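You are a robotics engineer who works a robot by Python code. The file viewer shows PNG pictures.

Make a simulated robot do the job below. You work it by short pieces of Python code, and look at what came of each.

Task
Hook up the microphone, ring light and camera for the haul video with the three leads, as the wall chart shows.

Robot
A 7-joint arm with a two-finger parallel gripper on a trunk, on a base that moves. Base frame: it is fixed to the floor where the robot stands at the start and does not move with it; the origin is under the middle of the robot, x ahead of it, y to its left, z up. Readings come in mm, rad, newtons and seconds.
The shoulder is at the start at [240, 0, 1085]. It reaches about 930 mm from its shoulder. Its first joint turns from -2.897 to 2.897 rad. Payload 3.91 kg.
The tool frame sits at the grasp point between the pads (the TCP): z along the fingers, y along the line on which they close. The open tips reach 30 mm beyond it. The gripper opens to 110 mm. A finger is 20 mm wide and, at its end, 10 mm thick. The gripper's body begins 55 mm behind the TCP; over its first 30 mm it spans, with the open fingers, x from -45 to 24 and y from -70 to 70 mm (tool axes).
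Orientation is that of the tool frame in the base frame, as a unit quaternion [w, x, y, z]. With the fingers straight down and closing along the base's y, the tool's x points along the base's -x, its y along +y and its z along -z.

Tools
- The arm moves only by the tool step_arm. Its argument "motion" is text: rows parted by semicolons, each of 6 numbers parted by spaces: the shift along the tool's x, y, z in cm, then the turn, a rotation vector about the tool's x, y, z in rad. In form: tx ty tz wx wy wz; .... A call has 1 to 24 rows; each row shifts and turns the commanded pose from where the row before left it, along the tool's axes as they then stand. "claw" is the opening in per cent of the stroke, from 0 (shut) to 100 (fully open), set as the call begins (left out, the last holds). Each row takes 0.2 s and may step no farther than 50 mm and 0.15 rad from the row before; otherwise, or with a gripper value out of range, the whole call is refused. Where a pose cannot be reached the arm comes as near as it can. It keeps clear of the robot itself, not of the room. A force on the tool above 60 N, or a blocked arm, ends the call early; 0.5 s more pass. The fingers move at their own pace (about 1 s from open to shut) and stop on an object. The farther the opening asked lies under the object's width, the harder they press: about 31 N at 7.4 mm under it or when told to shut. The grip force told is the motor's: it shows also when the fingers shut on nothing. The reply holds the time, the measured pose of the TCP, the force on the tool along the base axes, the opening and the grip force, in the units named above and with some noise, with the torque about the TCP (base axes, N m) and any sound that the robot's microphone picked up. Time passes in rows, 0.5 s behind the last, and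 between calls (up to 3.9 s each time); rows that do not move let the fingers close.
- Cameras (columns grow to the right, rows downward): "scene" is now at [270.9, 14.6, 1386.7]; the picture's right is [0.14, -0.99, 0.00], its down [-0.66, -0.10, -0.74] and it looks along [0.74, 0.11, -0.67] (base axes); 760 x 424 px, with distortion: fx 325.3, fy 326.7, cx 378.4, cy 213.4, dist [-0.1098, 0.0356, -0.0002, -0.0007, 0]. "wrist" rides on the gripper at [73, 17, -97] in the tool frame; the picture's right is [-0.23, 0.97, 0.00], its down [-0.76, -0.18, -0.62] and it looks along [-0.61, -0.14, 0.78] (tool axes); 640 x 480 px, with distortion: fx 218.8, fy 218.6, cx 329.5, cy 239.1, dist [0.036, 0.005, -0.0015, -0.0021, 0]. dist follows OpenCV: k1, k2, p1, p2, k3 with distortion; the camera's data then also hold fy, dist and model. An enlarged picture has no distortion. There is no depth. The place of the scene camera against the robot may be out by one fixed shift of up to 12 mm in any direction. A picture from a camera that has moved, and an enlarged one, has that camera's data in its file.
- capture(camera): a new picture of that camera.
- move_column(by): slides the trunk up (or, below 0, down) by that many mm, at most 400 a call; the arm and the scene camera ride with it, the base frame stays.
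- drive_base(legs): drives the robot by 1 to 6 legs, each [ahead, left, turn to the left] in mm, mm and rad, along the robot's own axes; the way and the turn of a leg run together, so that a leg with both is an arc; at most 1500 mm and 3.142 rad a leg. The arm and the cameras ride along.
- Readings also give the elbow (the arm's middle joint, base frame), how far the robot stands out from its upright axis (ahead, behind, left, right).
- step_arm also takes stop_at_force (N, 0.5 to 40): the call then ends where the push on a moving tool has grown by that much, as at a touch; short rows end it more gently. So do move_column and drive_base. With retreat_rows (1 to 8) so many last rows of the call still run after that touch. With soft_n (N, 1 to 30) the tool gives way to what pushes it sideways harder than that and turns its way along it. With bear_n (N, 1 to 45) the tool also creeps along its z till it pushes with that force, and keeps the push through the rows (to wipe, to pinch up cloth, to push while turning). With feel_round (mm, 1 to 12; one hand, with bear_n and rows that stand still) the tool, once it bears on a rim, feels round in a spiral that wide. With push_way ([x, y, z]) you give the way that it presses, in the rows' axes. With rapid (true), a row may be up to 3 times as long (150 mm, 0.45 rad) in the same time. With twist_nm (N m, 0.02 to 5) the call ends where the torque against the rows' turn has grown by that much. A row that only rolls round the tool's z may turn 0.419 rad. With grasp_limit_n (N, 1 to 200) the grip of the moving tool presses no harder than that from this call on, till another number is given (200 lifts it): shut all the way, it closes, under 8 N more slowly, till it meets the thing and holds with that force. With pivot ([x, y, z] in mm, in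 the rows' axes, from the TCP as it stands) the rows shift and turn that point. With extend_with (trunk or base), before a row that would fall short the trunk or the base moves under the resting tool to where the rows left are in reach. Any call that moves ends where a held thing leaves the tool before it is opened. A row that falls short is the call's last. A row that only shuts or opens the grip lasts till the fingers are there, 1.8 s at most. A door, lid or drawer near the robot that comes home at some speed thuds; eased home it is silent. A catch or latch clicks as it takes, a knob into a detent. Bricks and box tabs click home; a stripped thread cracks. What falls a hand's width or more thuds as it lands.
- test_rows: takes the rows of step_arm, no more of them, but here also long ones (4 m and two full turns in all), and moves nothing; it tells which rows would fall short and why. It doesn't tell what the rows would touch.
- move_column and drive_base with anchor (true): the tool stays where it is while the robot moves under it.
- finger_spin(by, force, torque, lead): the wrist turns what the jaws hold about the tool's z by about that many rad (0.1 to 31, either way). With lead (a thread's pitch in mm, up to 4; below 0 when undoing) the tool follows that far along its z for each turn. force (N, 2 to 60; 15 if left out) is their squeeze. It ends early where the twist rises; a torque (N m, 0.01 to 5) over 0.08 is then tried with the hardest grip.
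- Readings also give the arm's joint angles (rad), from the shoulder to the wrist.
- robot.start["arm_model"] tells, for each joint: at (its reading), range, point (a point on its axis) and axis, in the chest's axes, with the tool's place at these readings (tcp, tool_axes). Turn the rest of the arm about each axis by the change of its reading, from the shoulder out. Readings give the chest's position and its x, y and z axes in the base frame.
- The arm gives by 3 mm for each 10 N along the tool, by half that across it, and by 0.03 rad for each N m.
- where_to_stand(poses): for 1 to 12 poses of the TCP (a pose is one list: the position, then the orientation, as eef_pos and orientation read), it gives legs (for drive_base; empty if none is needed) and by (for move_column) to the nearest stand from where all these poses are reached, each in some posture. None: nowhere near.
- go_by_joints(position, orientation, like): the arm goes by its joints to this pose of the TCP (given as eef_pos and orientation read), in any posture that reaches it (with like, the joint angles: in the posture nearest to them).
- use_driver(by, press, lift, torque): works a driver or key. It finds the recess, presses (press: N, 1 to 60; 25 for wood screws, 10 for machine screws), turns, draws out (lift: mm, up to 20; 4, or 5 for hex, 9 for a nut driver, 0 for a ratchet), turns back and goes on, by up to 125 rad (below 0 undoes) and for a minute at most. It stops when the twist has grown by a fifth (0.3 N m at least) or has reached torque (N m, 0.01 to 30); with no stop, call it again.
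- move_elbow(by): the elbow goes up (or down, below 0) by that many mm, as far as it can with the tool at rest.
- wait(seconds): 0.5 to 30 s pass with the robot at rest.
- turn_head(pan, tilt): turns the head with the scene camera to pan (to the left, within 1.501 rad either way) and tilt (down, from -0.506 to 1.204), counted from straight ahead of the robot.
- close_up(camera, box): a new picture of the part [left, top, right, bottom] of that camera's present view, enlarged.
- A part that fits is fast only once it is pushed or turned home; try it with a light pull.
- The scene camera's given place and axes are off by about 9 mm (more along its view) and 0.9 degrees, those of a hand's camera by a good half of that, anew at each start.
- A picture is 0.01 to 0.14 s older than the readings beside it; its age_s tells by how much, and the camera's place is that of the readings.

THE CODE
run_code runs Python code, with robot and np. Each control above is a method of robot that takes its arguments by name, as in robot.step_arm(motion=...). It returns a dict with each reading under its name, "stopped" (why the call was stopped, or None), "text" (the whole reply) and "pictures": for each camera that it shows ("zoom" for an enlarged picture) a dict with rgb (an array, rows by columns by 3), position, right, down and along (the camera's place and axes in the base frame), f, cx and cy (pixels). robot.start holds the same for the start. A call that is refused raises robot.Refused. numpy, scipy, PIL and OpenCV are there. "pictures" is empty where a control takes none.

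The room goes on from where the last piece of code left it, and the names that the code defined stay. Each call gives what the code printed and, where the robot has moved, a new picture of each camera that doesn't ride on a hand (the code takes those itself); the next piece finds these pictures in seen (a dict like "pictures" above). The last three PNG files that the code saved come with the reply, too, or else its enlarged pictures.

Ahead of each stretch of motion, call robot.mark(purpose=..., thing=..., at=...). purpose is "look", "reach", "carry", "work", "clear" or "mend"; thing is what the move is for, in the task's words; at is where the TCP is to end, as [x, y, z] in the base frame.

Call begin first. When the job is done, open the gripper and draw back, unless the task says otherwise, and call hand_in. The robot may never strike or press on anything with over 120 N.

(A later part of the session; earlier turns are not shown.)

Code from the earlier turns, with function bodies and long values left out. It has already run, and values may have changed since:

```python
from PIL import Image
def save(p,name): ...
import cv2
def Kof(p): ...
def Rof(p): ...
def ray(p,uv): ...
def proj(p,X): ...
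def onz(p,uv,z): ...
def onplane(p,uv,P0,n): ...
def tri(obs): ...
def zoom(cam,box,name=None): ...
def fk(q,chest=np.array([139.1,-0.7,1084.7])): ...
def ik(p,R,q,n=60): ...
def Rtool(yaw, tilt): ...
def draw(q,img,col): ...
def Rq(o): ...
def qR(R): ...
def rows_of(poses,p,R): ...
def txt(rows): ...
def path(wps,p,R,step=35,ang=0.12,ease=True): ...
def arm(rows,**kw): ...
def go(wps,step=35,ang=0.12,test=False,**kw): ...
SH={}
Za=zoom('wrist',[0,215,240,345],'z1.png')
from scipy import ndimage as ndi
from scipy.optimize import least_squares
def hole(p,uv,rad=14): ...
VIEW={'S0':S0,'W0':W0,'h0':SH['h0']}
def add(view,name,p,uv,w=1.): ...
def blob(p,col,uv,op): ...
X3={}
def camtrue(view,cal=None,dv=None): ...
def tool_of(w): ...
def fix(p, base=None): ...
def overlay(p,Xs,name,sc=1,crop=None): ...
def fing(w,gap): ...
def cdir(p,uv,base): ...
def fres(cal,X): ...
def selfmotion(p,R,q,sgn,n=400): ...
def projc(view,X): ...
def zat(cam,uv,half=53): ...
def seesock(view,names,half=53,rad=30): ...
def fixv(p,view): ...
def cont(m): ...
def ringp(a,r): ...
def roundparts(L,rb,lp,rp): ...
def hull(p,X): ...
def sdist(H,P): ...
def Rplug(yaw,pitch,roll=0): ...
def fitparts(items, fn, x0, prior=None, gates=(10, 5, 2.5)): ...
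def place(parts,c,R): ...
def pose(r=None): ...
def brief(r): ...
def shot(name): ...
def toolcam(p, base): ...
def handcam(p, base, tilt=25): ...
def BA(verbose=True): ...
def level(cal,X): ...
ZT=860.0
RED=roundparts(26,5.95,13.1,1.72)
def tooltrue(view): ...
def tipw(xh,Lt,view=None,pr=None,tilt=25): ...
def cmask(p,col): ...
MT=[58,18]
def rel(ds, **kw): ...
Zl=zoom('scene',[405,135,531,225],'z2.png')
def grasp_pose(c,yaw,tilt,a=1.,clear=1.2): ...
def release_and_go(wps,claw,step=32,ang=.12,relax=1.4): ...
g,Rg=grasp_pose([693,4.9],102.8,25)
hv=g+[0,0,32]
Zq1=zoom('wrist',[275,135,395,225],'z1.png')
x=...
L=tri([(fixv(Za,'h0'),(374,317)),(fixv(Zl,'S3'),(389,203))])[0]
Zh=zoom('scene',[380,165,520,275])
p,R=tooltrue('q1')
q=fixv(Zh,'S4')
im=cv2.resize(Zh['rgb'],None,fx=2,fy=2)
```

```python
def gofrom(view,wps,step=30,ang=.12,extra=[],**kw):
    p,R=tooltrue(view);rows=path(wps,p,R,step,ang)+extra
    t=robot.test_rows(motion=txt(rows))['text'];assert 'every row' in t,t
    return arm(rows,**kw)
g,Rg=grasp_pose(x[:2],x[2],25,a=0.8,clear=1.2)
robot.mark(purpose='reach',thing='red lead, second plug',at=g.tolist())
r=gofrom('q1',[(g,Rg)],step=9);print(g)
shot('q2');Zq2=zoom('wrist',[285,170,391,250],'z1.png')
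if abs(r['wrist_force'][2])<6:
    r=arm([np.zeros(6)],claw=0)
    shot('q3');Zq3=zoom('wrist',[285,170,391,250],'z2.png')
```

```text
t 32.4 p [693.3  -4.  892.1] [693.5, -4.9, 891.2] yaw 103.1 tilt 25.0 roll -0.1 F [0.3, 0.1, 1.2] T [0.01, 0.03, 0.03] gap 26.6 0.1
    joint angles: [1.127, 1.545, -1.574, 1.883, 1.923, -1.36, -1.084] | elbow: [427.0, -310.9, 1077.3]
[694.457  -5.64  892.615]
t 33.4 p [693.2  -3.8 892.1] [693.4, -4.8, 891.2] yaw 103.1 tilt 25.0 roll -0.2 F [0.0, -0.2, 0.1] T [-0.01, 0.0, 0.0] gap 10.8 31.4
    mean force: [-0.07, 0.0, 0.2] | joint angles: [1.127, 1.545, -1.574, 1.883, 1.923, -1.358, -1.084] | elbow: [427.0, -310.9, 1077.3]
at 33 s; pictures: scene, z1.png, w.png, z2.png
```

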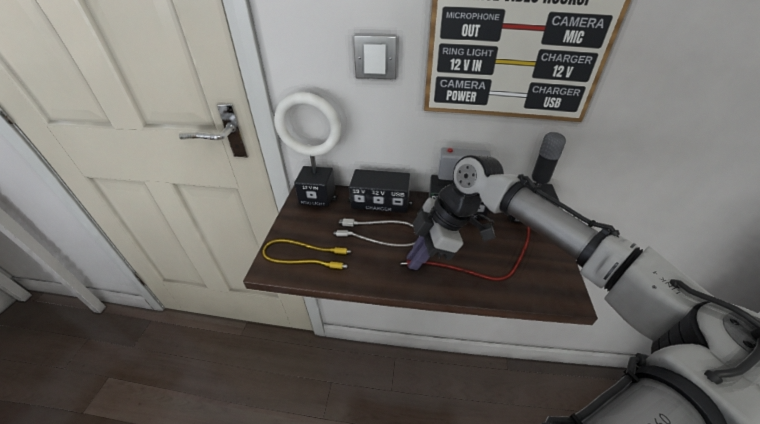

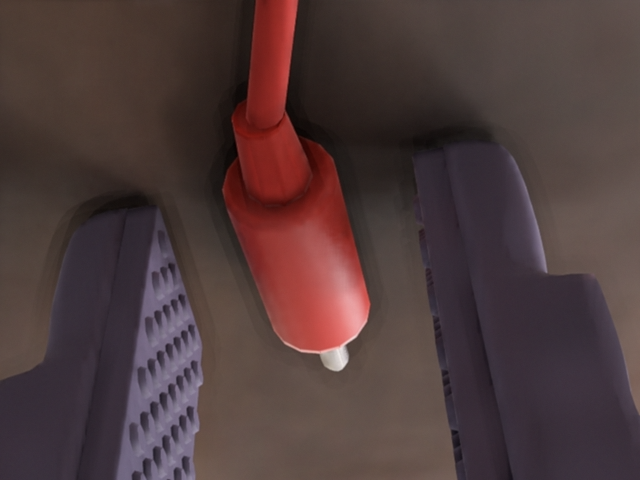

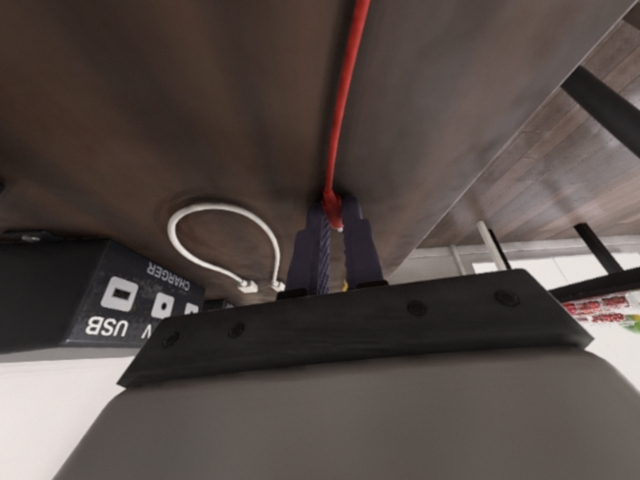

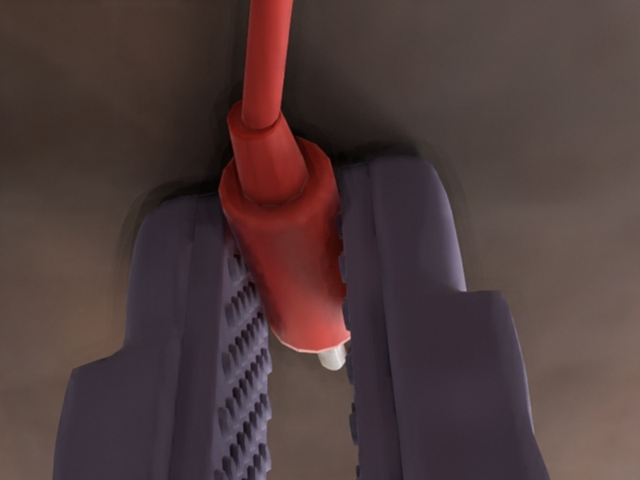

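```python
MT[:]=[105,22]
seesock('q3',['usb'],rad=35);BA(False);pq,Rq_=tooltrue('q3');zrel=866-(pq+30*Rq_[:,2])[2];print(pq,zrel)
xa=fitparts([(handcam(Zq2,SH['q2']),'r')],lambda x,i:place(RED,x[:3],Rplug(x[3],x[4])),[-2,0,zrel,0,0],gates=(14,5,2))
xh=fitparts([(handcam(Zq3,SH['q3']),'r')],lambda x,i:place(RED,x[:3],Rplug(x[3],x[4])),xa,prior=lambda x:np.array([(x[2]-(zrel+xa[2])/2)/.03]),gates=(8,4,2))
def sock_pose(name,xh,Lt,short,tilt=25):
    R=Rtool(0,tilt);t,a=tipw(xh,Lt,pr=(np.zeros(3),R),tilt=tilt);return X3[name]-[short,0,0]-t,R
tg,Rt=sock_pose('mic',xh,26.1,12);print(tg)
```

```text
q3 usb [313.4 239.6] [335.2 235.1]
wrist [-2.802 -1.312 -0.802 -8.822  0.809 10.391] rms 0.25 []
[694.407  -4.593 892.645] 0.5390057073019534
fit [-1.555  0.311  0.552 -0.113  1.18 ] rms 0.47 [(0, 'body', 431), (0, 'pin', 51)]
fit [-1.731  0.001  0.539  0.1    1.07 ] rms 0.63 [(0, 'body', 214), (0, 'pin', 39)]
[797.789 -91.742 922.365]
at 33 s; pictures: fit.png
```

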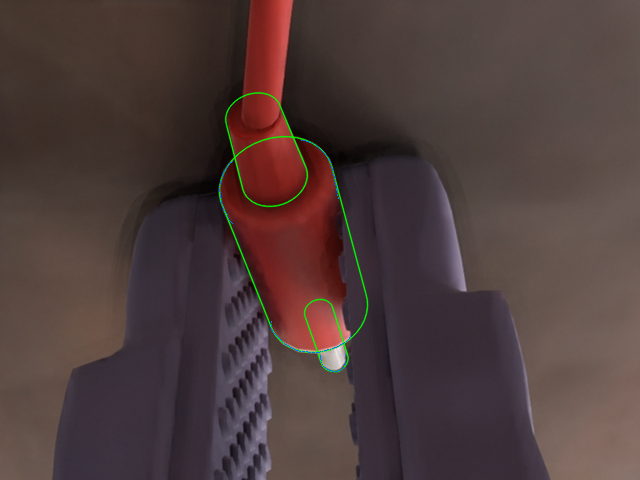

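```python
def sock_pose(name,xh,Lt,short,tilt=25,lean=0.):
    R=Rtool(0,tilt+lean);t,a=tipw(xh,Lt,pr=(np.zeros(3),R),tilt=tilt);return X3[name]-[short,0,0]-t,R
tg,Rt=sock_pose('mic',xh,26.1,12,lean=.5)
robot.mark(purpose='carry',thing='red lead to camera MIC',at=tg.tolist())
r=gofrom('q3',[([696,-7,918],Rtool(98,25)),([735,-48,938],Rtool(50,25)),(tg+[-22,5,6],Rtool(8,25.5)),(tg,Rt)],step=20,ang=.125)
shot('q4');Zq4=zoom('wrist',[285,170,391,250],'z1.png');seesock('q4',['ph','pow'],rad=35);BA(False)
MT[:]=[58,18]
xh2=fitparts([(handcam(Zq4,SH['q4']),'r')],lambda x,i:place(RED,x[:3],Rplug(x[3],x[4])),xh,prior=lambda x:np.array([(x[0]-xh[0])/.05,x[1]/.05]),gates=(6,4,2))
t,a=tipw(xh,26.1,'q4');print(t,a,X3['mic']-t,proj(fixv(Zq4,'q4'),X3['mic']))
```

```text
t 37.1 p [798.2 -91.9 921.5] [796.6, -90.3, 919.9] yaw -0.0 tilt 25.5 roll 0.0 F [0.9, 0.2, 0.3] T [-0.01, -0.01, 0.0] gap 10.8 31.0
    joint angles: [1.124, 1.85, -1.723, 1.895, 1.452, -1.025, 0.855] | elbow: [420.1, -297.3, 1180.0]
q4 ph [320.7 243.5] [315.2 248.1]
q4 pow [323.7 244.4] [309.1 251. ]
wrist [-2.8   -1.311 -1.076 -8.626  0.87  10.273] rms 0.27 []
fit [-1.777  0.017  0.265  0.897  1.952] rms 0.89 [(0, 'body', 231), (0, 'pin', 17)]
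[834.236 -90.614 895.865] [1.    0.002 0.027] [12.528 -1.229  0.504] [[342.059 411.792]]
at 37 s; pictures: scene, w.png, z1.png, fit.png
```

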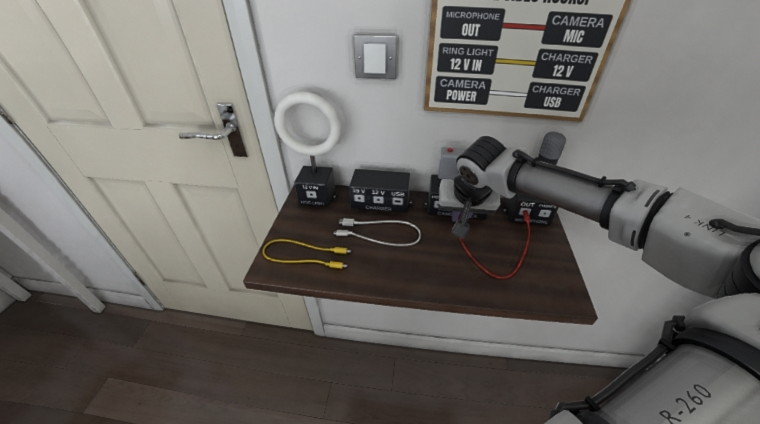

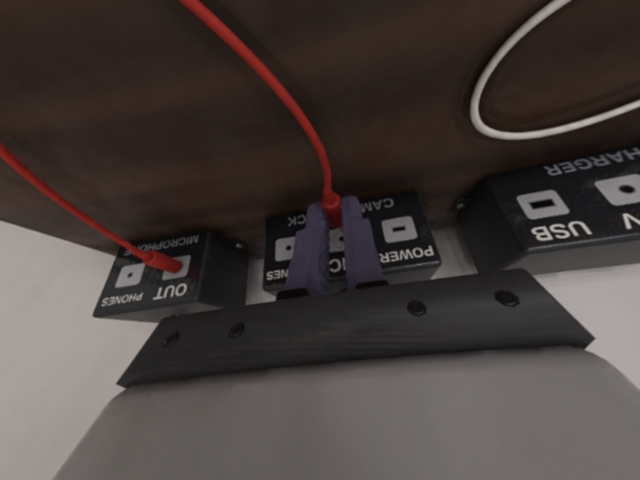

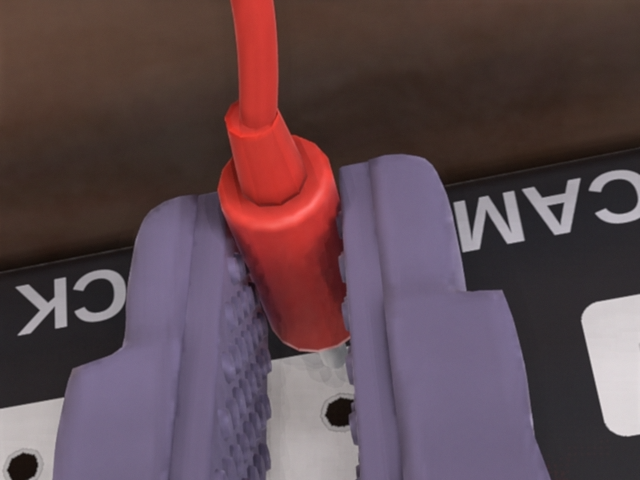

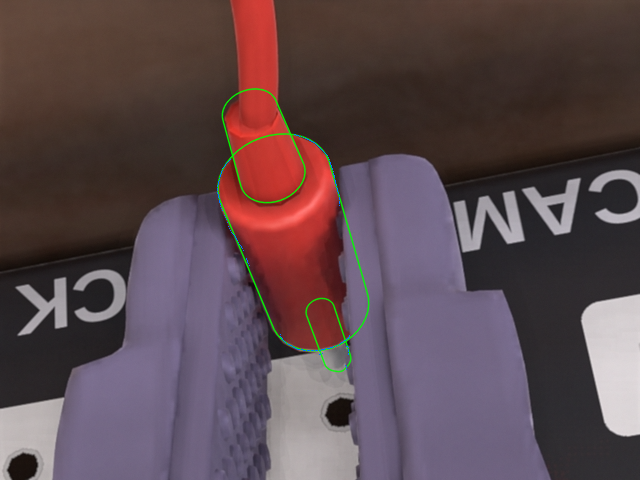

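```python
def enter(d,depth=6,f=6):
    # d: from the pin tip to the hole
    lat=np.array([0,d[1],d[2]]);L=d[0]+depth;n=max(3,int(np.ceil(L/3.5)))
    ds=[np.array([L/n,0,0])+lat*(0.6 if i==0 else 0.4 if i==1 else 0) for i in range(n)]
    return rel(ds,stop_at_force=f)
def press(L,f=22):
    n=int(np.ceil(L/2));return rel([(L/n,0,-.08*L/n)]*n,stop_at_force=f)
def pull(r,target=3.5):
    F=np.array(r['wrist_force']);dx=(F[0]-target)/2.7
    return rel([(dx/2,F[1]/10,.2),(dx/2,F[1]/10,.2),(0,0,0),(0,0,0)])
robot.mark(purpose='work',thing='red lead into camera MIC',at=[824,-91.8,922])
r=enter([12.5,-1.3,.6])
if not r['stopped'] and abs(r['wrist_force'][0])<5:
    r=press(13.5)
shot('q5');Zq5=zoom('wrist',[285,170,391,250],'z1.png');seesock('q5',['ph','pow'],rad=35);BA(False)
t,a=tipw(xh,26.1,'q5');print(t,a,X3['mic']-t)
```

```text
t 38.7 p [815.2 -92.2 921.8] [814.5, -92.2, 922.3] yaw 0.2 tilt 25.3 roll 0.0 F [-4.0, 0.9, 0.1] T [0.01, 0.13, 0.04] gap 10.8 30.8
    joint angles: [1.086, 1.841, -1.731, 1.824, 1.477, -1.026, 0.812] | elbow: [430.5, -292.2, 1175.5]
t 40.4 p [826.  -91.7 923.3] [825.5, -92.5, 921.4] yaw 0.2 tilt 25.2 roll -0.0 F [-16.3, 0.6, 1.8] T [0.03, 0.42, 0.0] gap 10.8 30.8
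    joint angles: [1.059, 1.831, -1.731, 1.782, 1.482, -1.037, 0.794] | elbow: [441.5, -287.6, 1171.9] | heard: snap
q5 ph [318.3 243.8] [326.8 256.4]
q5 pow [323.3 241.5] [327.9 254.1]
wrist [-2.845 -1.32  -1.132 -8.493  0.792 10.138] rms 0.29 []
[861.968 -91.883 896.239] [1.    0.005 0.022] [-15.022   0.14    0.187]
at 40 s; pictures: scene, w.png, z1.png
```

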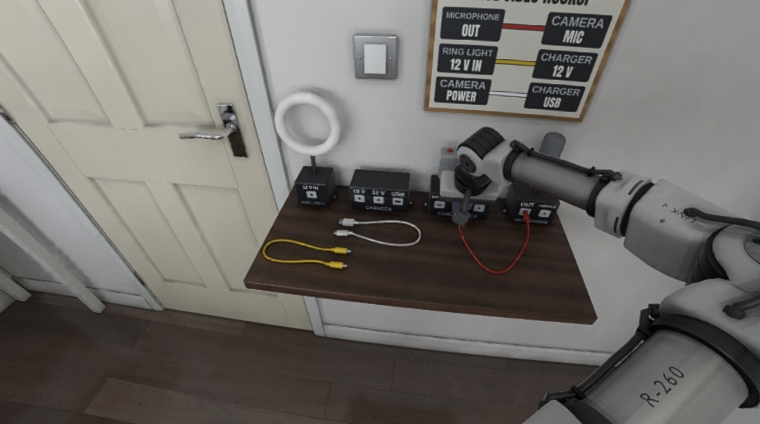

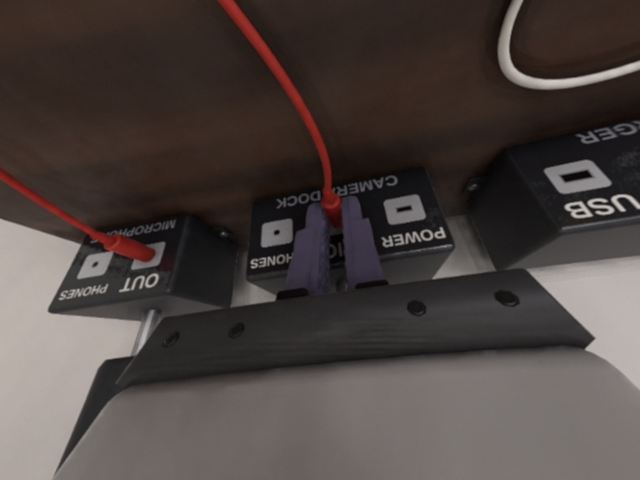

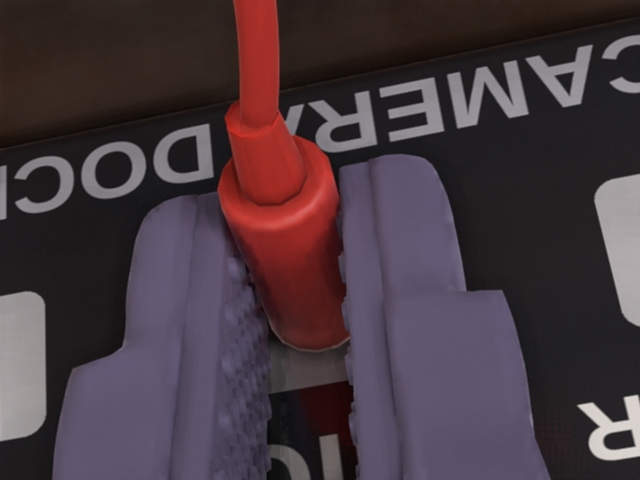

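```python
robot.mark(purpose='work',thing='red lead in camera MIC, light pull',at=[824.5,-91.8,922.5])
r=pull(r)
shot('q6');seesock('q6',['ph','pow'],rad=35)
VIEW['S5']=robot.capture(camera='scene')['pictures']['scene'];seesock('S5',['ring','19','12','usb'],63,18);BA(False)
t,a=tipw(xh,26.1,'q6');print(X3['mic']-t)
Zw=zoom('scene',[315,208,381,246],'z1.png');Zall=zoom('scene',[250,190,450,290],'z2.png')
Zu=zoom('wrist',[520,130,640,220],'z3.png')
```

```text
t 41.3 p [825.2 -91.4 920.5] [825.1, -92.6, 921.1] yaw 0.1 tilt 25.8 roll 0.1 F [3.6, 0.8, 0.0] T [0.02, -0.09, -0.01] gap 10.8 30.8
    mean force: [3.7, 1.08, 0.85] | joint angles: [1.07, 1.829, -1.73, 1.798, 1.466, -1.028, 0.803] | elbow: [440.1, -289.8, 1173.1]
q6 ph [318.6 242.3] [326.8 233.4]
q6 pow [324.9 241.6] [327.8 234. ]
S5 ring [386.8 215.5] [386.8 215.7]
S5 19 [382.7 213.3] [382.7 213.4]
S5 12 [381.4 216.5] [381.3 216.6]
S5 usb [382.1 213.6] [382.2 213.4]
wrist [-2.888 -1.29  -1.141 -8.684  0.491 10.231] rms 0.29 []
[-15.151   0.187   0.226]
at 41 s; pictures: scene, z1.png, z2.png, z3.png
```

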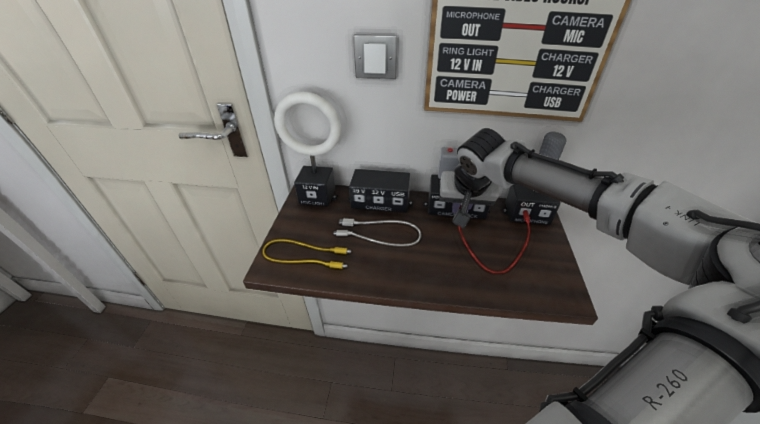

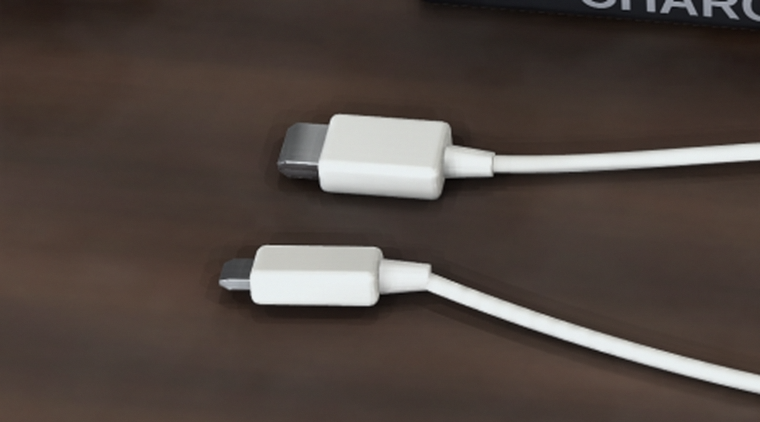

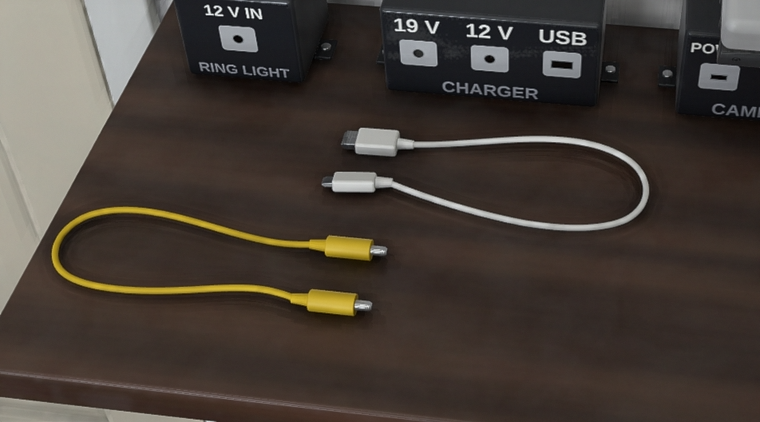

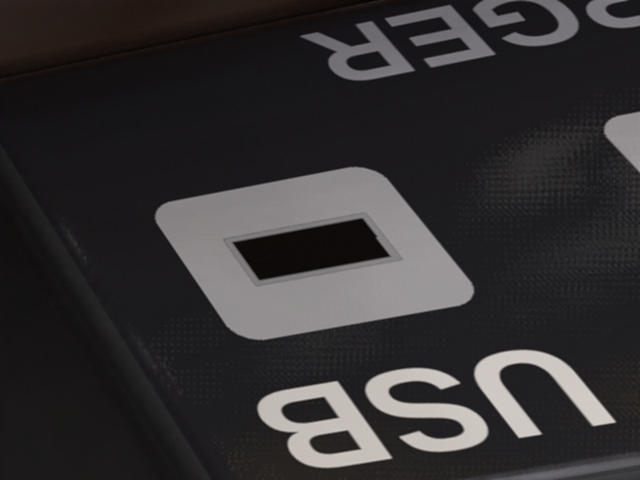

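```python
def rbox(x0,x1,w,h,r):
    s=np.array([[np.cos(a)*np.cos(b),np.sin(a)*np.cos(b),np.sin(b)] for a in np.linspace(0,np.pi/2,4) for b in np.linspace(0,np.pi/2,4)])
    return np.vstack([(np.array([(x1-x0)/2-r,w/2-r,h/2-r])+r*s)*[i,j,k]+[(x0+x1)/2,0,0] for i in(-1,1) for j in(-1,1) for k in(-1,1)])
def flatparts(L,w,h,lp,wp,hp):
    pin=np.vstack([rbox(L/2-1,L/2+lp-2,wp,hp,.3),rbox(L/2+lp-1,L/2+lp,wp-2,max(hp-1.6,.8),.3)])
    return {'body':rbox(-L/2,L/2,w,h,1.6),'pin':pin,'rel':np.vstack([ringp(-L/2,3.4),ringp(-L/2-10,2.7)])}
q=fixv(Zw,'S5')
for uv in [(383,158),(279,152),(316,276),(221,276)]:print(onz(q,uv,865))
qa=fixv(Zall,'S5');print('charger top',onplane(fixv(Zl,'S3'),(60,262),X3['usb'],[1,0,0]))
print(Zw['rgb'][140,305],Zw['rgb'][168,300],Zw['rgb'][270,238],Zw['rgb'][200,280])
_cm=cmask
def cmask(p,col):
    if col!='g':return _cm(p,col) if col!='w' else (lambda a:(np.minimum(a[...,1],a[...,2])>WT[0])&(a[...,2]-a[...,1]<12))(cv2.GaussianBlur(p['rgb'].astype(np.float32),(0,0),0.8))
WT=[125];MT[:]=[58,8]
xA=fitparts([(q,'w')],lambda x,i:place(flatparts(x[4],x[5],x[6],x[7],12,4.5),[x[0],x[1],ZT+x[6]/2*np.cos(np.radians(x[3]))+(x[5]/2-1.6)*abs(np.sin(np.radians(x[3])))],Rplug(x[2],0,x[3])),[*onz(q,(383,158),865)[:2],85,0,24,17,9,10],prior=lambda x:np.array([x[3]/.5]),gates=(12,5,2))
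im=Image.open('fit.png').copy();im.save('z1.png')
xC=fitparts([(q,'w')],lambda x,i:place(flatparts(x[4],x[5],x[6],x[7],8.3,2.6),[x[0],x[1],ZT+x[6]/2],Rplug(x[2],0,x[3])),[*onz(q,(316,276),864)[:2],92,0,24,12,7,7],prior=lambda x:np.array([x[3]/.5]),gates=(12,5,2))
```

```text
[794.879 162.501 865.   ]
[793.944 184.66  865.   ]
[759.15  168.987 865.   ]
[756.731 188.189 865.   ]
charger top [847.022  47.205 928.957]
[120 122 123] [67 65 65] [72 72 74] [60 50 45]
fit [796.549 162.609  90.942   1.178  25.585  17.11    8.04    8.783] rms 0.53 [(0, 'body', 246), (0, 'pin', 97)]
fit [760.638 169.406  96.334  11.739  25.798  12.535   7.449   6.462] rms 1.47 [(0, 'body', 245), (0, 'pin', 64)]
at 41 s; pictures: z1.png, fit.png
```

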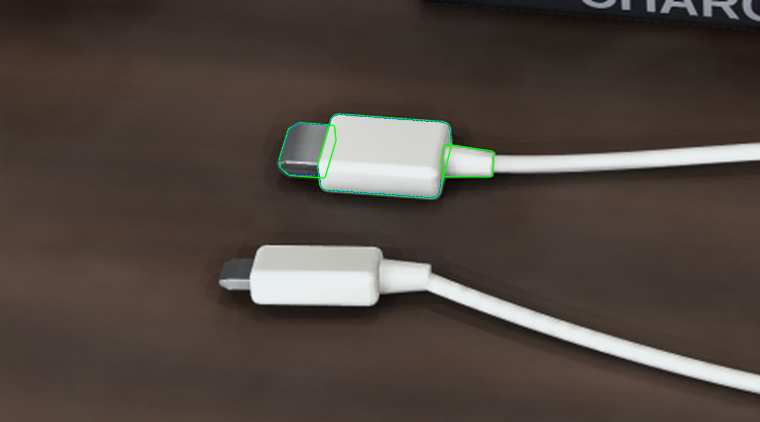

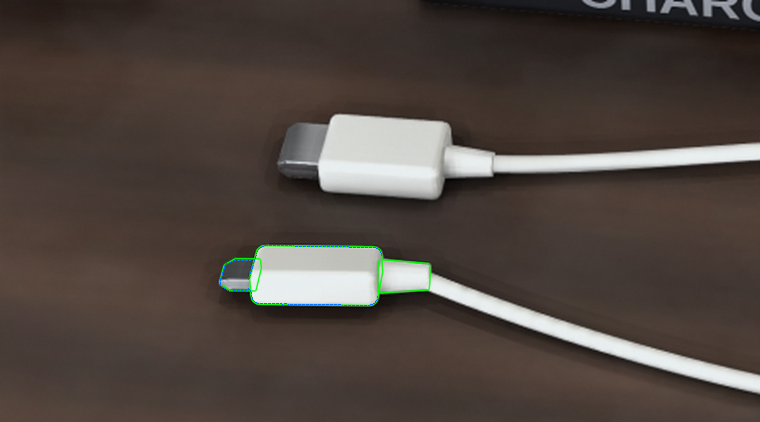

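```python
g,Rg=grasp_pose([796.5,162.6],91,15,a=0);hv=g+[0,0,32]
robot.mark(purpose='reach',thing='white lead, wide USB plug',at=hv.tolist())
r=release_and_go([([778,-45,968],Rtool(15,23)),([785,90,962],Rtool(68,17)),(hv,Rg)],claw=26,ang=.13)
shot('a1');Za1=zoom('wrist',[275,140,405,238],'z1.png')
```

```text
19 every row is in reach
t 45.6 p [795.9 153.  925. ] [795.0, 153.7, 923.1] yaw 90.8 tilt 14.7 roll 0.6 F [0.0, -0.7, 1.5] T [0.01, 0.0, -0.01] gap 28.7 0.1
    joint angles: [0.588, 1.676, -1.592, 1.527, 1.841, -1.356, -0.667] | elbow: [556.8, -165.8, 1123.5]
at 46 s; pictures: scene, w.png, z1.png
```

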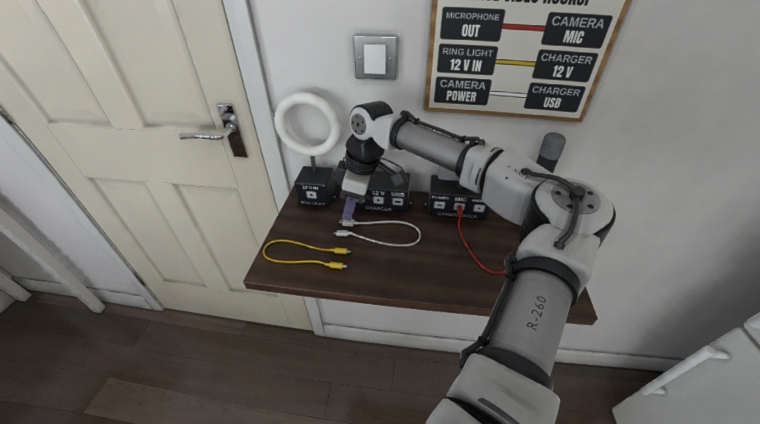

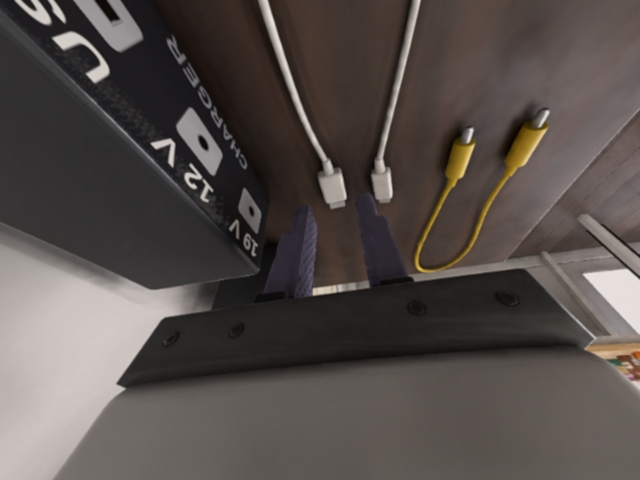

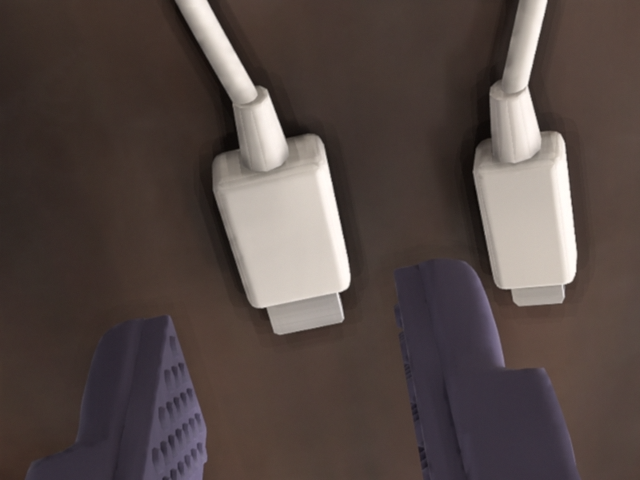

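```python
seesock('a1',['12','19'],rad=35);BA(False)
Zy1=zoom('wrist',[435,95,565,193])
def wmask(p,thr):
    a=cv2.GaussianBlur(p['rgb'].astype(np.float32),(0,0),0.8);r_,g_,b_=a[...,0],a[...,1],a[...,2]
    m=((g_>thr)&(b_-g_<10))|((g_>55)&(abs(r_-g_)<7)&(abs(b_-g_)<7)&(thr<0))
    return m
def fitunion(items,fn,x0,prior=None,gates=(10,5,2.5)):
    # items: (picture, mask)
    x=np.array(x0,float);C=[cont(m) for p,m in items]
    def sd(p,F,P): return np.minimum(sdist(hull(p,F['body']),P),sdist(hull(p,F['pin']),P))
    for g in gates:
        sel=[]
        for i,(p,m) in enumerate(items):
            F=fn(x,i);H=np.vstack([hull(p,F['body']),hull(p,F['pin'])]);P=C[i];P=P[((P>H.min(0)-g)&(P<H.max(0)+g)).all(1)]
            sel.append(P[(np.abs(sd(p,F,P))<g)&(sdist(hull(p,F['rel']),P)>4)])
        def res(x):
            r=[sd(items[i][0],fn(x,i),P) for i,P in enumerate(sel)]
            if prior:r.append(prior(x))
            return np.concatenate(r)
        s=least_squares(res,x,loss='soft_l1',f_scale=1,max_nfev=40);x=s.x
    ims=[]
    for i,(p,c) in enumerate(items):
        im=p['rgb'].copy()
        for k,v in fn(x,i).items():cv2.polylines(im,[(hull(p,v)*16).round().astype(np.int32)],True,(0,200,0),1,cv2.LINE_AA,4)
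        for u,v in sel[i].round().astype(int):im[np.clip(v,0,im.shape[0]-1),np.clip(u,0,im.shape[1]-1)]=(255,0,0)
        ims.append(im)
    h=max(i.shape[0] for i in ims);Image.fromarray(np.hstack([np.pad(i,((0,h-i.shape[0]),(0,0),(0,0))) for i in ims])).save('fit.png')
    print('fit',x,'rms %.2f'%np.sqrt((s.fun**2).mean()),[len(P) for P in sel]);return x
def flatparts(L,w,h,lp,wp,hp):
    pin=np.vstack([rbox(L/2-1,L/2+lp-1.2,wp,hp,.2),rbox(L/2+lp-1,L/2+lp,wp-.8,max(hp-.8,.8),.2)])
    return {'body':rbox(-L/2,L/2,w,h,1.8),'pin':pin,'rel':np.vstack([ringp(-L/2,3.4),ringp(-L/2-10,2.7)])}
q=fixv(Zw,'S5');MT[:]=[56,8];ms=ndi.binary_closing(cmask(q,'w')|cmask(q,'m'),iterations=2)
it=[(q,ms),(fixv(Za1,'a1'),wmask(Za1,105))]
xA=fitunion(it,lambda x,i:place(flatparts(*x[6:12]),x[:3],Rplug(*x[3:6])),[796.5,162.6,864.3,91,0,0,25.6,17,8.5,9,12,4.5],gates=(14,5,2))
Image.open('fit.png').save('z1.png')
xC=fitunion(it,lambda x,i:place(flatparts(*x[6:12]),x[:3],Rplug(*x[3:6])),[760.6,169.4,864.5,96,0,10,25.8,12.5,7.5,6.5,8.3,2.6],gates=(14,5,2))
```

```text
a1 12 [321.  242.4] [322.7 252.6]
a1 19 [322.1 244. ] [324.2 253. ]
wrist [-2.902 -1.335 -1.17  -8.405  0.355 10.176] rms 0.30 []
fit [795.331 162.571 865.065  90.798   0.59   -0.41   25.142  16.943   9.059   8.667  12.093   3.735] rms 0.56 [308, 386]
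fit [758.202 168.458 866.18   95.905  -0.132  16.903  26.     12.78    8.633   6.342   8.221   2.998] rms 0.49 [300, 290]
at 46 s; pictures: z1.png, fit.png
```

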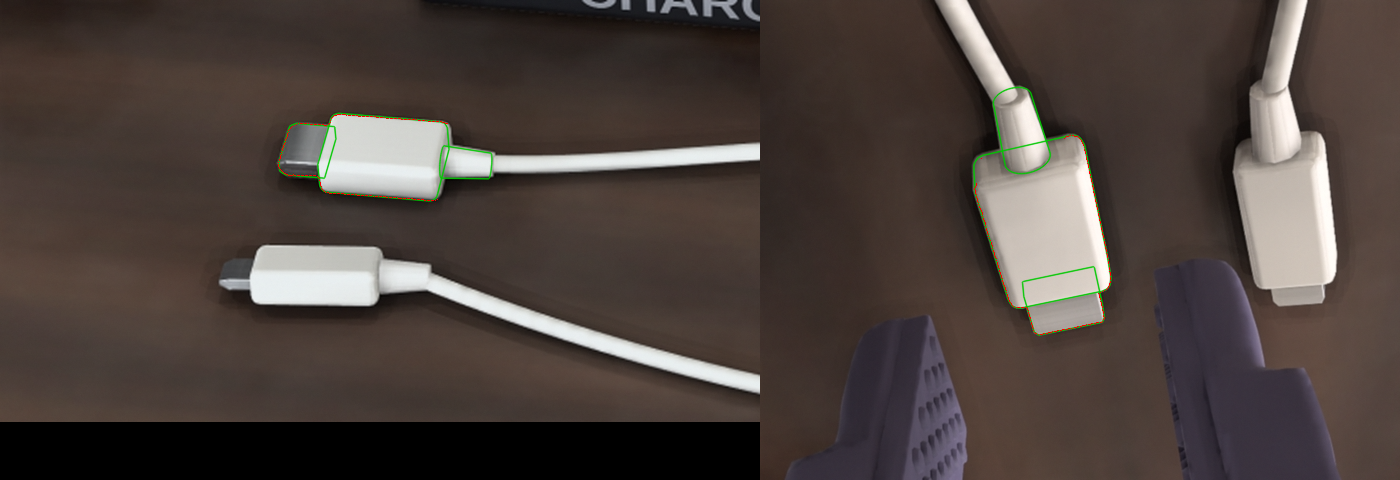

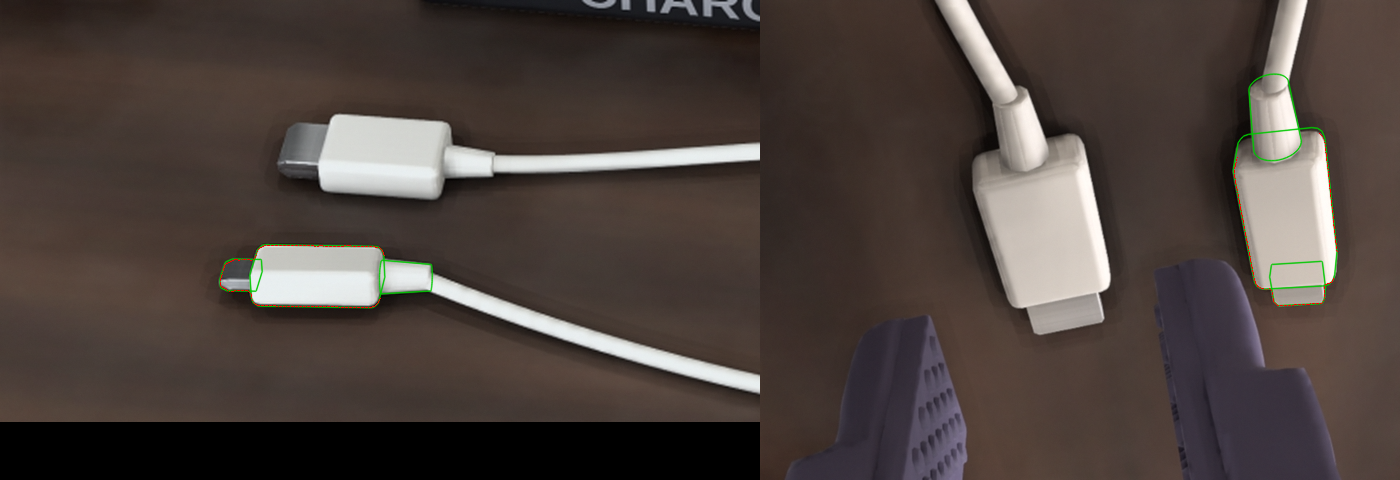

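```python
USBA=flatparts(25.2,17,9,8.7,12,4.0)
g,Rg=grasp_pose(xA[:2],xA[3],15,a=-0.3,clear=1.4)
robot.mark(purpose='reach',thing='white lead, wide USB plug',at=g.tolist())
r=gofrom('a1',[(g,Rg)],step=9);print(g)
shot('a2');Za2=zoom('wrist',[285,170,391,250],'z1.png')
if abs(r['wrist_force'][2])<6:
    r=arm([np.zeros(6)],claw=0)
    shot('a3');Za3=zoom('wrist',[285,170,391,250],'z2.png')
```

```text
t 46.8 p [797.  154.9 894.3] [795.9, 155.0, 893.3] yaw 91.0 tilt 15.3 roll 0.1 F [-0.2, 0.2, -0.3] T [0.03, -0.01, -0.01] gap 28.7 0.1
    joint angles: [0.59, 1.653, -1.634, 1.539, 1.819, -1.299, -0.668] | elbow: [557.1, -169.1, 1107.9]
[795.443 154.508 892.966]
t 47.5 p [797.  155.  894.3] [795.9, 155.1, 893.3] yaw 91.0 tilt 15.3 roll 0.1 F [0.2, 0.3, 0.5] T [0.03, -0.01, 0.0] gap 15.9 30.9
    mean force: [-0.01, 0.05, 0.2] | joint angles: [0.59, 1.653, -1.634, 1.539, 1.819, -1.299, -0.668] | elbow: [557.1, -169.1, 1107.9]
at 48 s; pictures: scene, z1.png, w.png, z2.png
```

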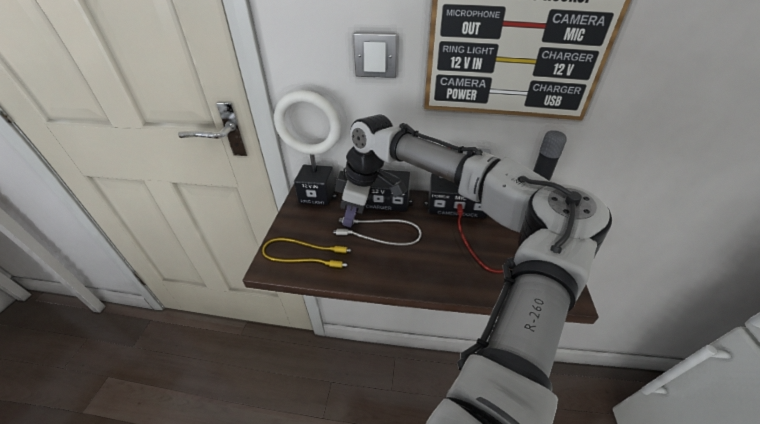

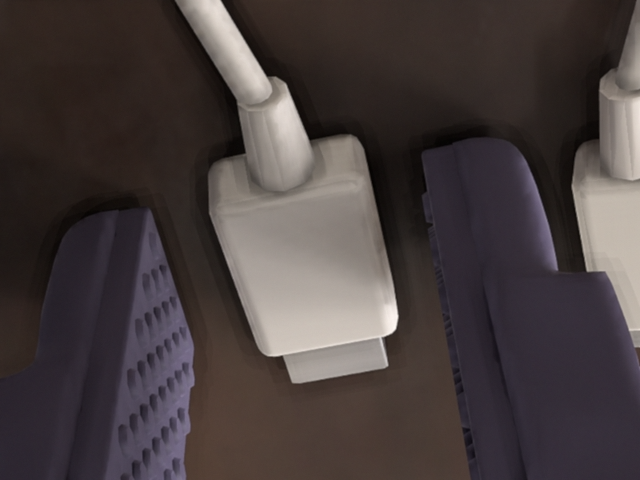

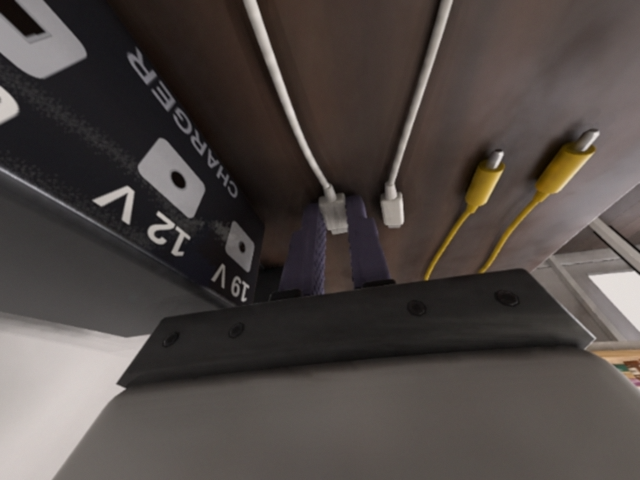

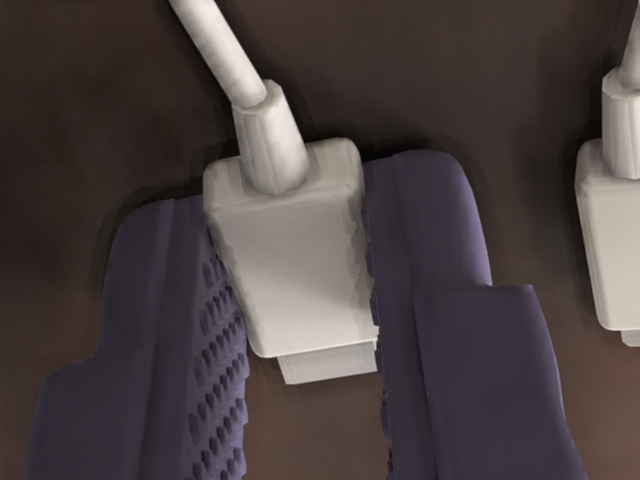

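```python
seesock('a3',['12','19'],rad=45);BA(False);pq,Rq_=tooltrue('a3');zrel=864.7-(pq+30*Rq_[:,2])[2];print(pq,zrel)
xa=fitunion([(handcam(Za2,SH['a2'],15),wmask(Za2,80))],lambda x,i:place(USBA,x[:3],Rplug(*x[3:6])),[0,0,zrel,0,0,0],gates=(14,5,2))
Image.open('fit.png').save('z1.png')
xh=fitunion([(handcam(Za3,SH['a3'],15),wmask(Za3,80))],lambda x,i:place(USBA,x[:3],Rplug(*x[3:6])),xa+[0,-.3,0,0,0,0],prior=lambda x:np.array([(x[2]-(zrel+xa[2])/2)/.03]),gates=(8,4,2))
tg,Rt=sock_pose('usb',xh,21.3,12,tilt=15);print(tg)
robot.mark(purpose='carry',thing='white lead to charger USB',at=tg.tolist())
r=gofrom('a3',[([793,150,925],Rtool(88,15)),([788,105,945],Rtool(52,15)),(tg+[-16,10,6],Rtool(8,15)),(tg,Rt)],step=20,ang=.125)
shot('a4');Za4=zoom('wrist',[285,170,391,270],'z2.png');seesock('a4',['12','19','pow'],rad=40);BA(False)
t,a=tipw(xh,21.3,'a4',tilt=15);print(t,a,X3['usb']-t,proj(fixv(Za4,'a4'),X3['usb']))
import os;os.utime('z2.png')
```

```text
a3 12 [318.1 243.1] [315.4 251.4]
a3 19 [317.8 243.9] [316.4 250.6]
wrist [-2.895 -1.368 -1.171 -8.203  0.324 10.121] rms 0.30 []
[796.884 154.849 893.834] -0.19414011831918287
fit [ 0.175  0.749 -0.331  0.086 -0.474 -1.161] rms 0.66 [546]
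fit [ 1.419 -0.018 -1.534 -1.012  0.431 -1.772] rms 2.55 [323]
[804.559  52.605 926.728]
t 51.1 p [803.7  53.9 925.4] [802.8, 52.5, 924.8] yaw -0.1 tilt 15.3 roll -0.0 F [0.2, 0.4, 0.6] T [0.0, 0.02, -0.03] gap 15.9 30.8
    joint angles: [0.761, 1.901, -1.749, 1.763, 1.635, -1.192, 1.012] | elbow: [513.3, -213.6, 1194.2]
a4 12 [323.2 243. ] [325.8 238.9]
a4 19 [328.6 243.6] [328.  239.6]
a4 pow [319.6 243.5] [331.6 237.6]
wrist [-2.917 -1.357 -1.214 -8.263  0.367 10.181] rms 0.28 []
[833.423  52.787 896.488] [ 1.    -0.02   0.013] [13.802 -0.486 -0.239] [[341.136 343.95 ]]
at 51 s; pictures: scene, fit.png, w.png, z2.png
```

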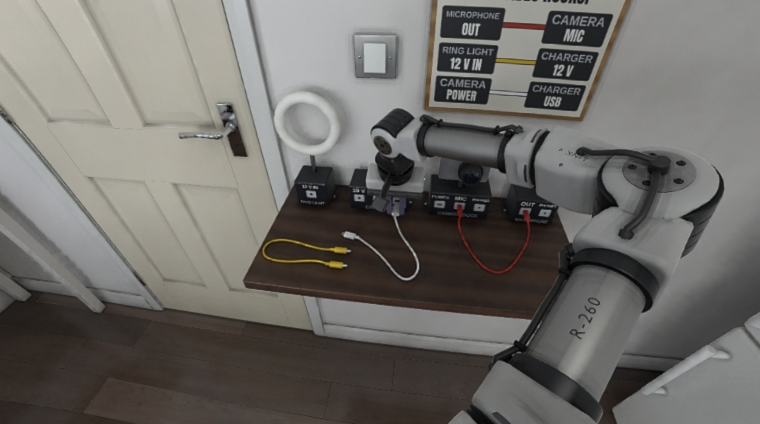

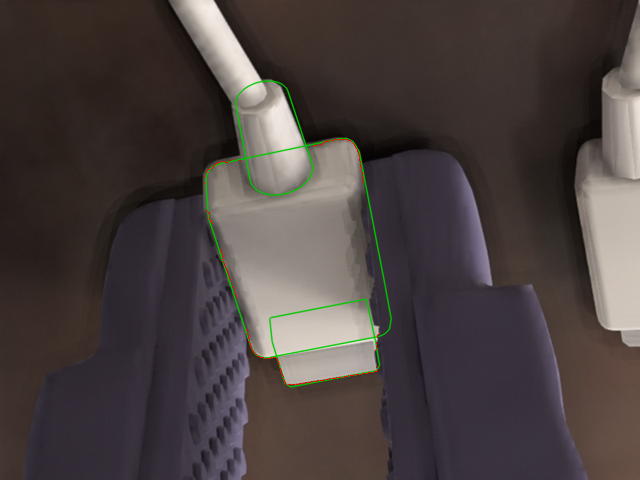

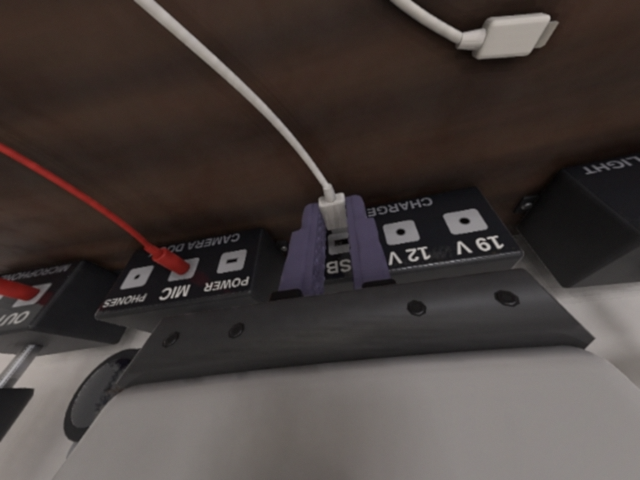

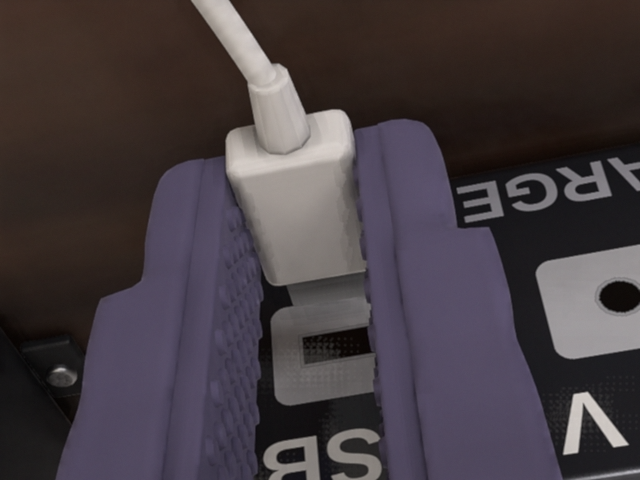

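```python
_cont=cont
KEEP=[None]
def cont(m):
    P=_cont(m);return P[KEEP[0](P)] if KEEP[0] else P
KEEP[0]=lambda P:~((P[:,0]>350)&(P[:,1]>158)&(P[:,1]<368))
xh=fitunion([(handcam(Za3,SH['a3'],15),wmask(Za3,80))],lambda x,i:place(USBA,x[:3],Rplug(*x[3:6])),xa+[0,-.6,0,0,0,0],prior=lambda x:np.array([(x[2]+.3)/.03,x[3]/.3,x[5]/.3]),gates=(6,4,2))
Za4b=zoom('wrist',[285,170,391,250])
KEEP[0]=lambda P:~((P[:,0]>350)&(P[:,1]>158))
xh2=fitunion([(handcam(Za4b,SH['a4'],15),wmask(Za4b,88)&(np.arange(480)[:,None]<362))],lambda x,i:place(USBA,x[:3],Rplug(*x[3:6])),xh,prior=lambda x:np.array([(x[2]+.3)/.03,x[3]/.3,x[5]/.3]),gates=(3,2))
KEEP[0]=None
for z in (xh,xh2):
    t,a=tipw(z,21.3,'a4',tilt=15);print(t,a,X3['usb']-t)
q=fixv(Za4,'a4');print([ (onplane(q,uv,X3['usb'],[1,0,0])-X3['usb']).round(2) for uv in [(302,337),(305,365),(368,327),(371,354)]])
```

```text
fit [ 0.22   0.258 -0.305 -1.308 -0.367 -0.994] rms 0.99 [274]
fit [ 0.07   0.444 -0.304 -0.209  1.718  0.553] rms 0.87 [136]
[832.218  52.957 897.415] [ 1.    -0.025 -0.001] [15.007 -0.656 -1.166]
[832.062  53.552 898.19 ] [ 0.999 -0.006  0.035] [15.163 -1.252 -1.94 ]
[array([ 0.  , -6.56, -2.85]), array([ 0.  , -6.43,  3.04]), array([ 0.  ,  4.85, -2.55]), array([0.  , 4.78, 3.07])]
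at 51 s; pictures: fit.png
```

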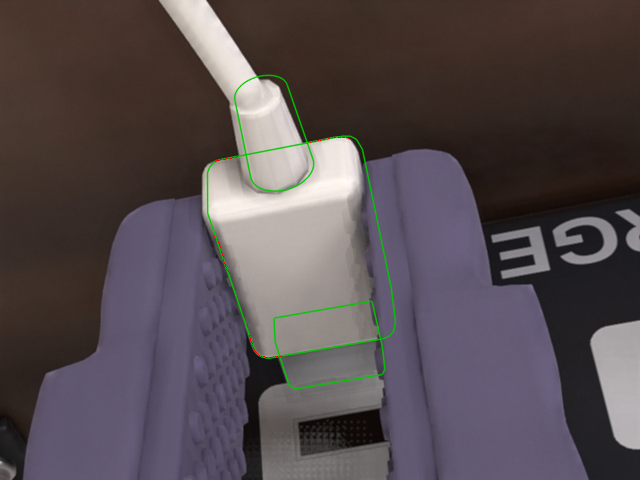

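```python
robot.mark(purpose='work',thing='white lead into charger USB',at=[827,52.5,924])
r=enter([15.0,-.7,-1.15],depth=4.5,f=7)
if not r['stopped'] and abs(r['wrist_force'][0])<5.5:
    r=press(10.5)
shot('a5');Za5=zoom('wrist',[285,170,391,250],'z1.png');seesock('a5',['12','19'],rad=40);BA(False)
t,a=tipw(xh,21.3,'a5',tilt=15);print(t,a,X3['usb']-t)
```

```text
t 52.7 p [823.4  53.1 926.7] [820.9, 51.3, 925.5] yaw -0.1 tilt 15.0 roll -0.2 F [-5.1, 0.3, 1.3] T [-0.03, 0.15, -0.01] gap 15.9 31.2
    joint angles: [0.724, 1.888, -1.765, 1.684, 1.651, -1.197, 0.96] | elbow: [519.7, -202.7, 1192.3]
t 54.1 p [829.1  53.2 927.1] [825.6, 52.1, 925.1] yaw -0.1 tilt 14.6 roll -0.2 F [-13.8, -3.2, 2.7] T [-0.06, 0.29, -0.1] gap 15.9 31.5
    joint angles: [0.709, 1.88, -1.766, 1.651, 1.656, -1.208, 0.944] | elbow: [524.2, -197.5, 1188.1] | heard: snap
a5 12 [324.4 243.8] [332.1 264.7]
a5 19 [330.9 243.2] [337.3 266.5]
wrist [-3.003 -1.414 -1.219 -7.916  0.29  10.13 ] rms 0.29 []
[856.489  52.364 895.941] [ 1.    -0.026 -0.013] [-9.08  -0.036  0.308]
at 54 s; pictures: scene, w.png, z1.png
```

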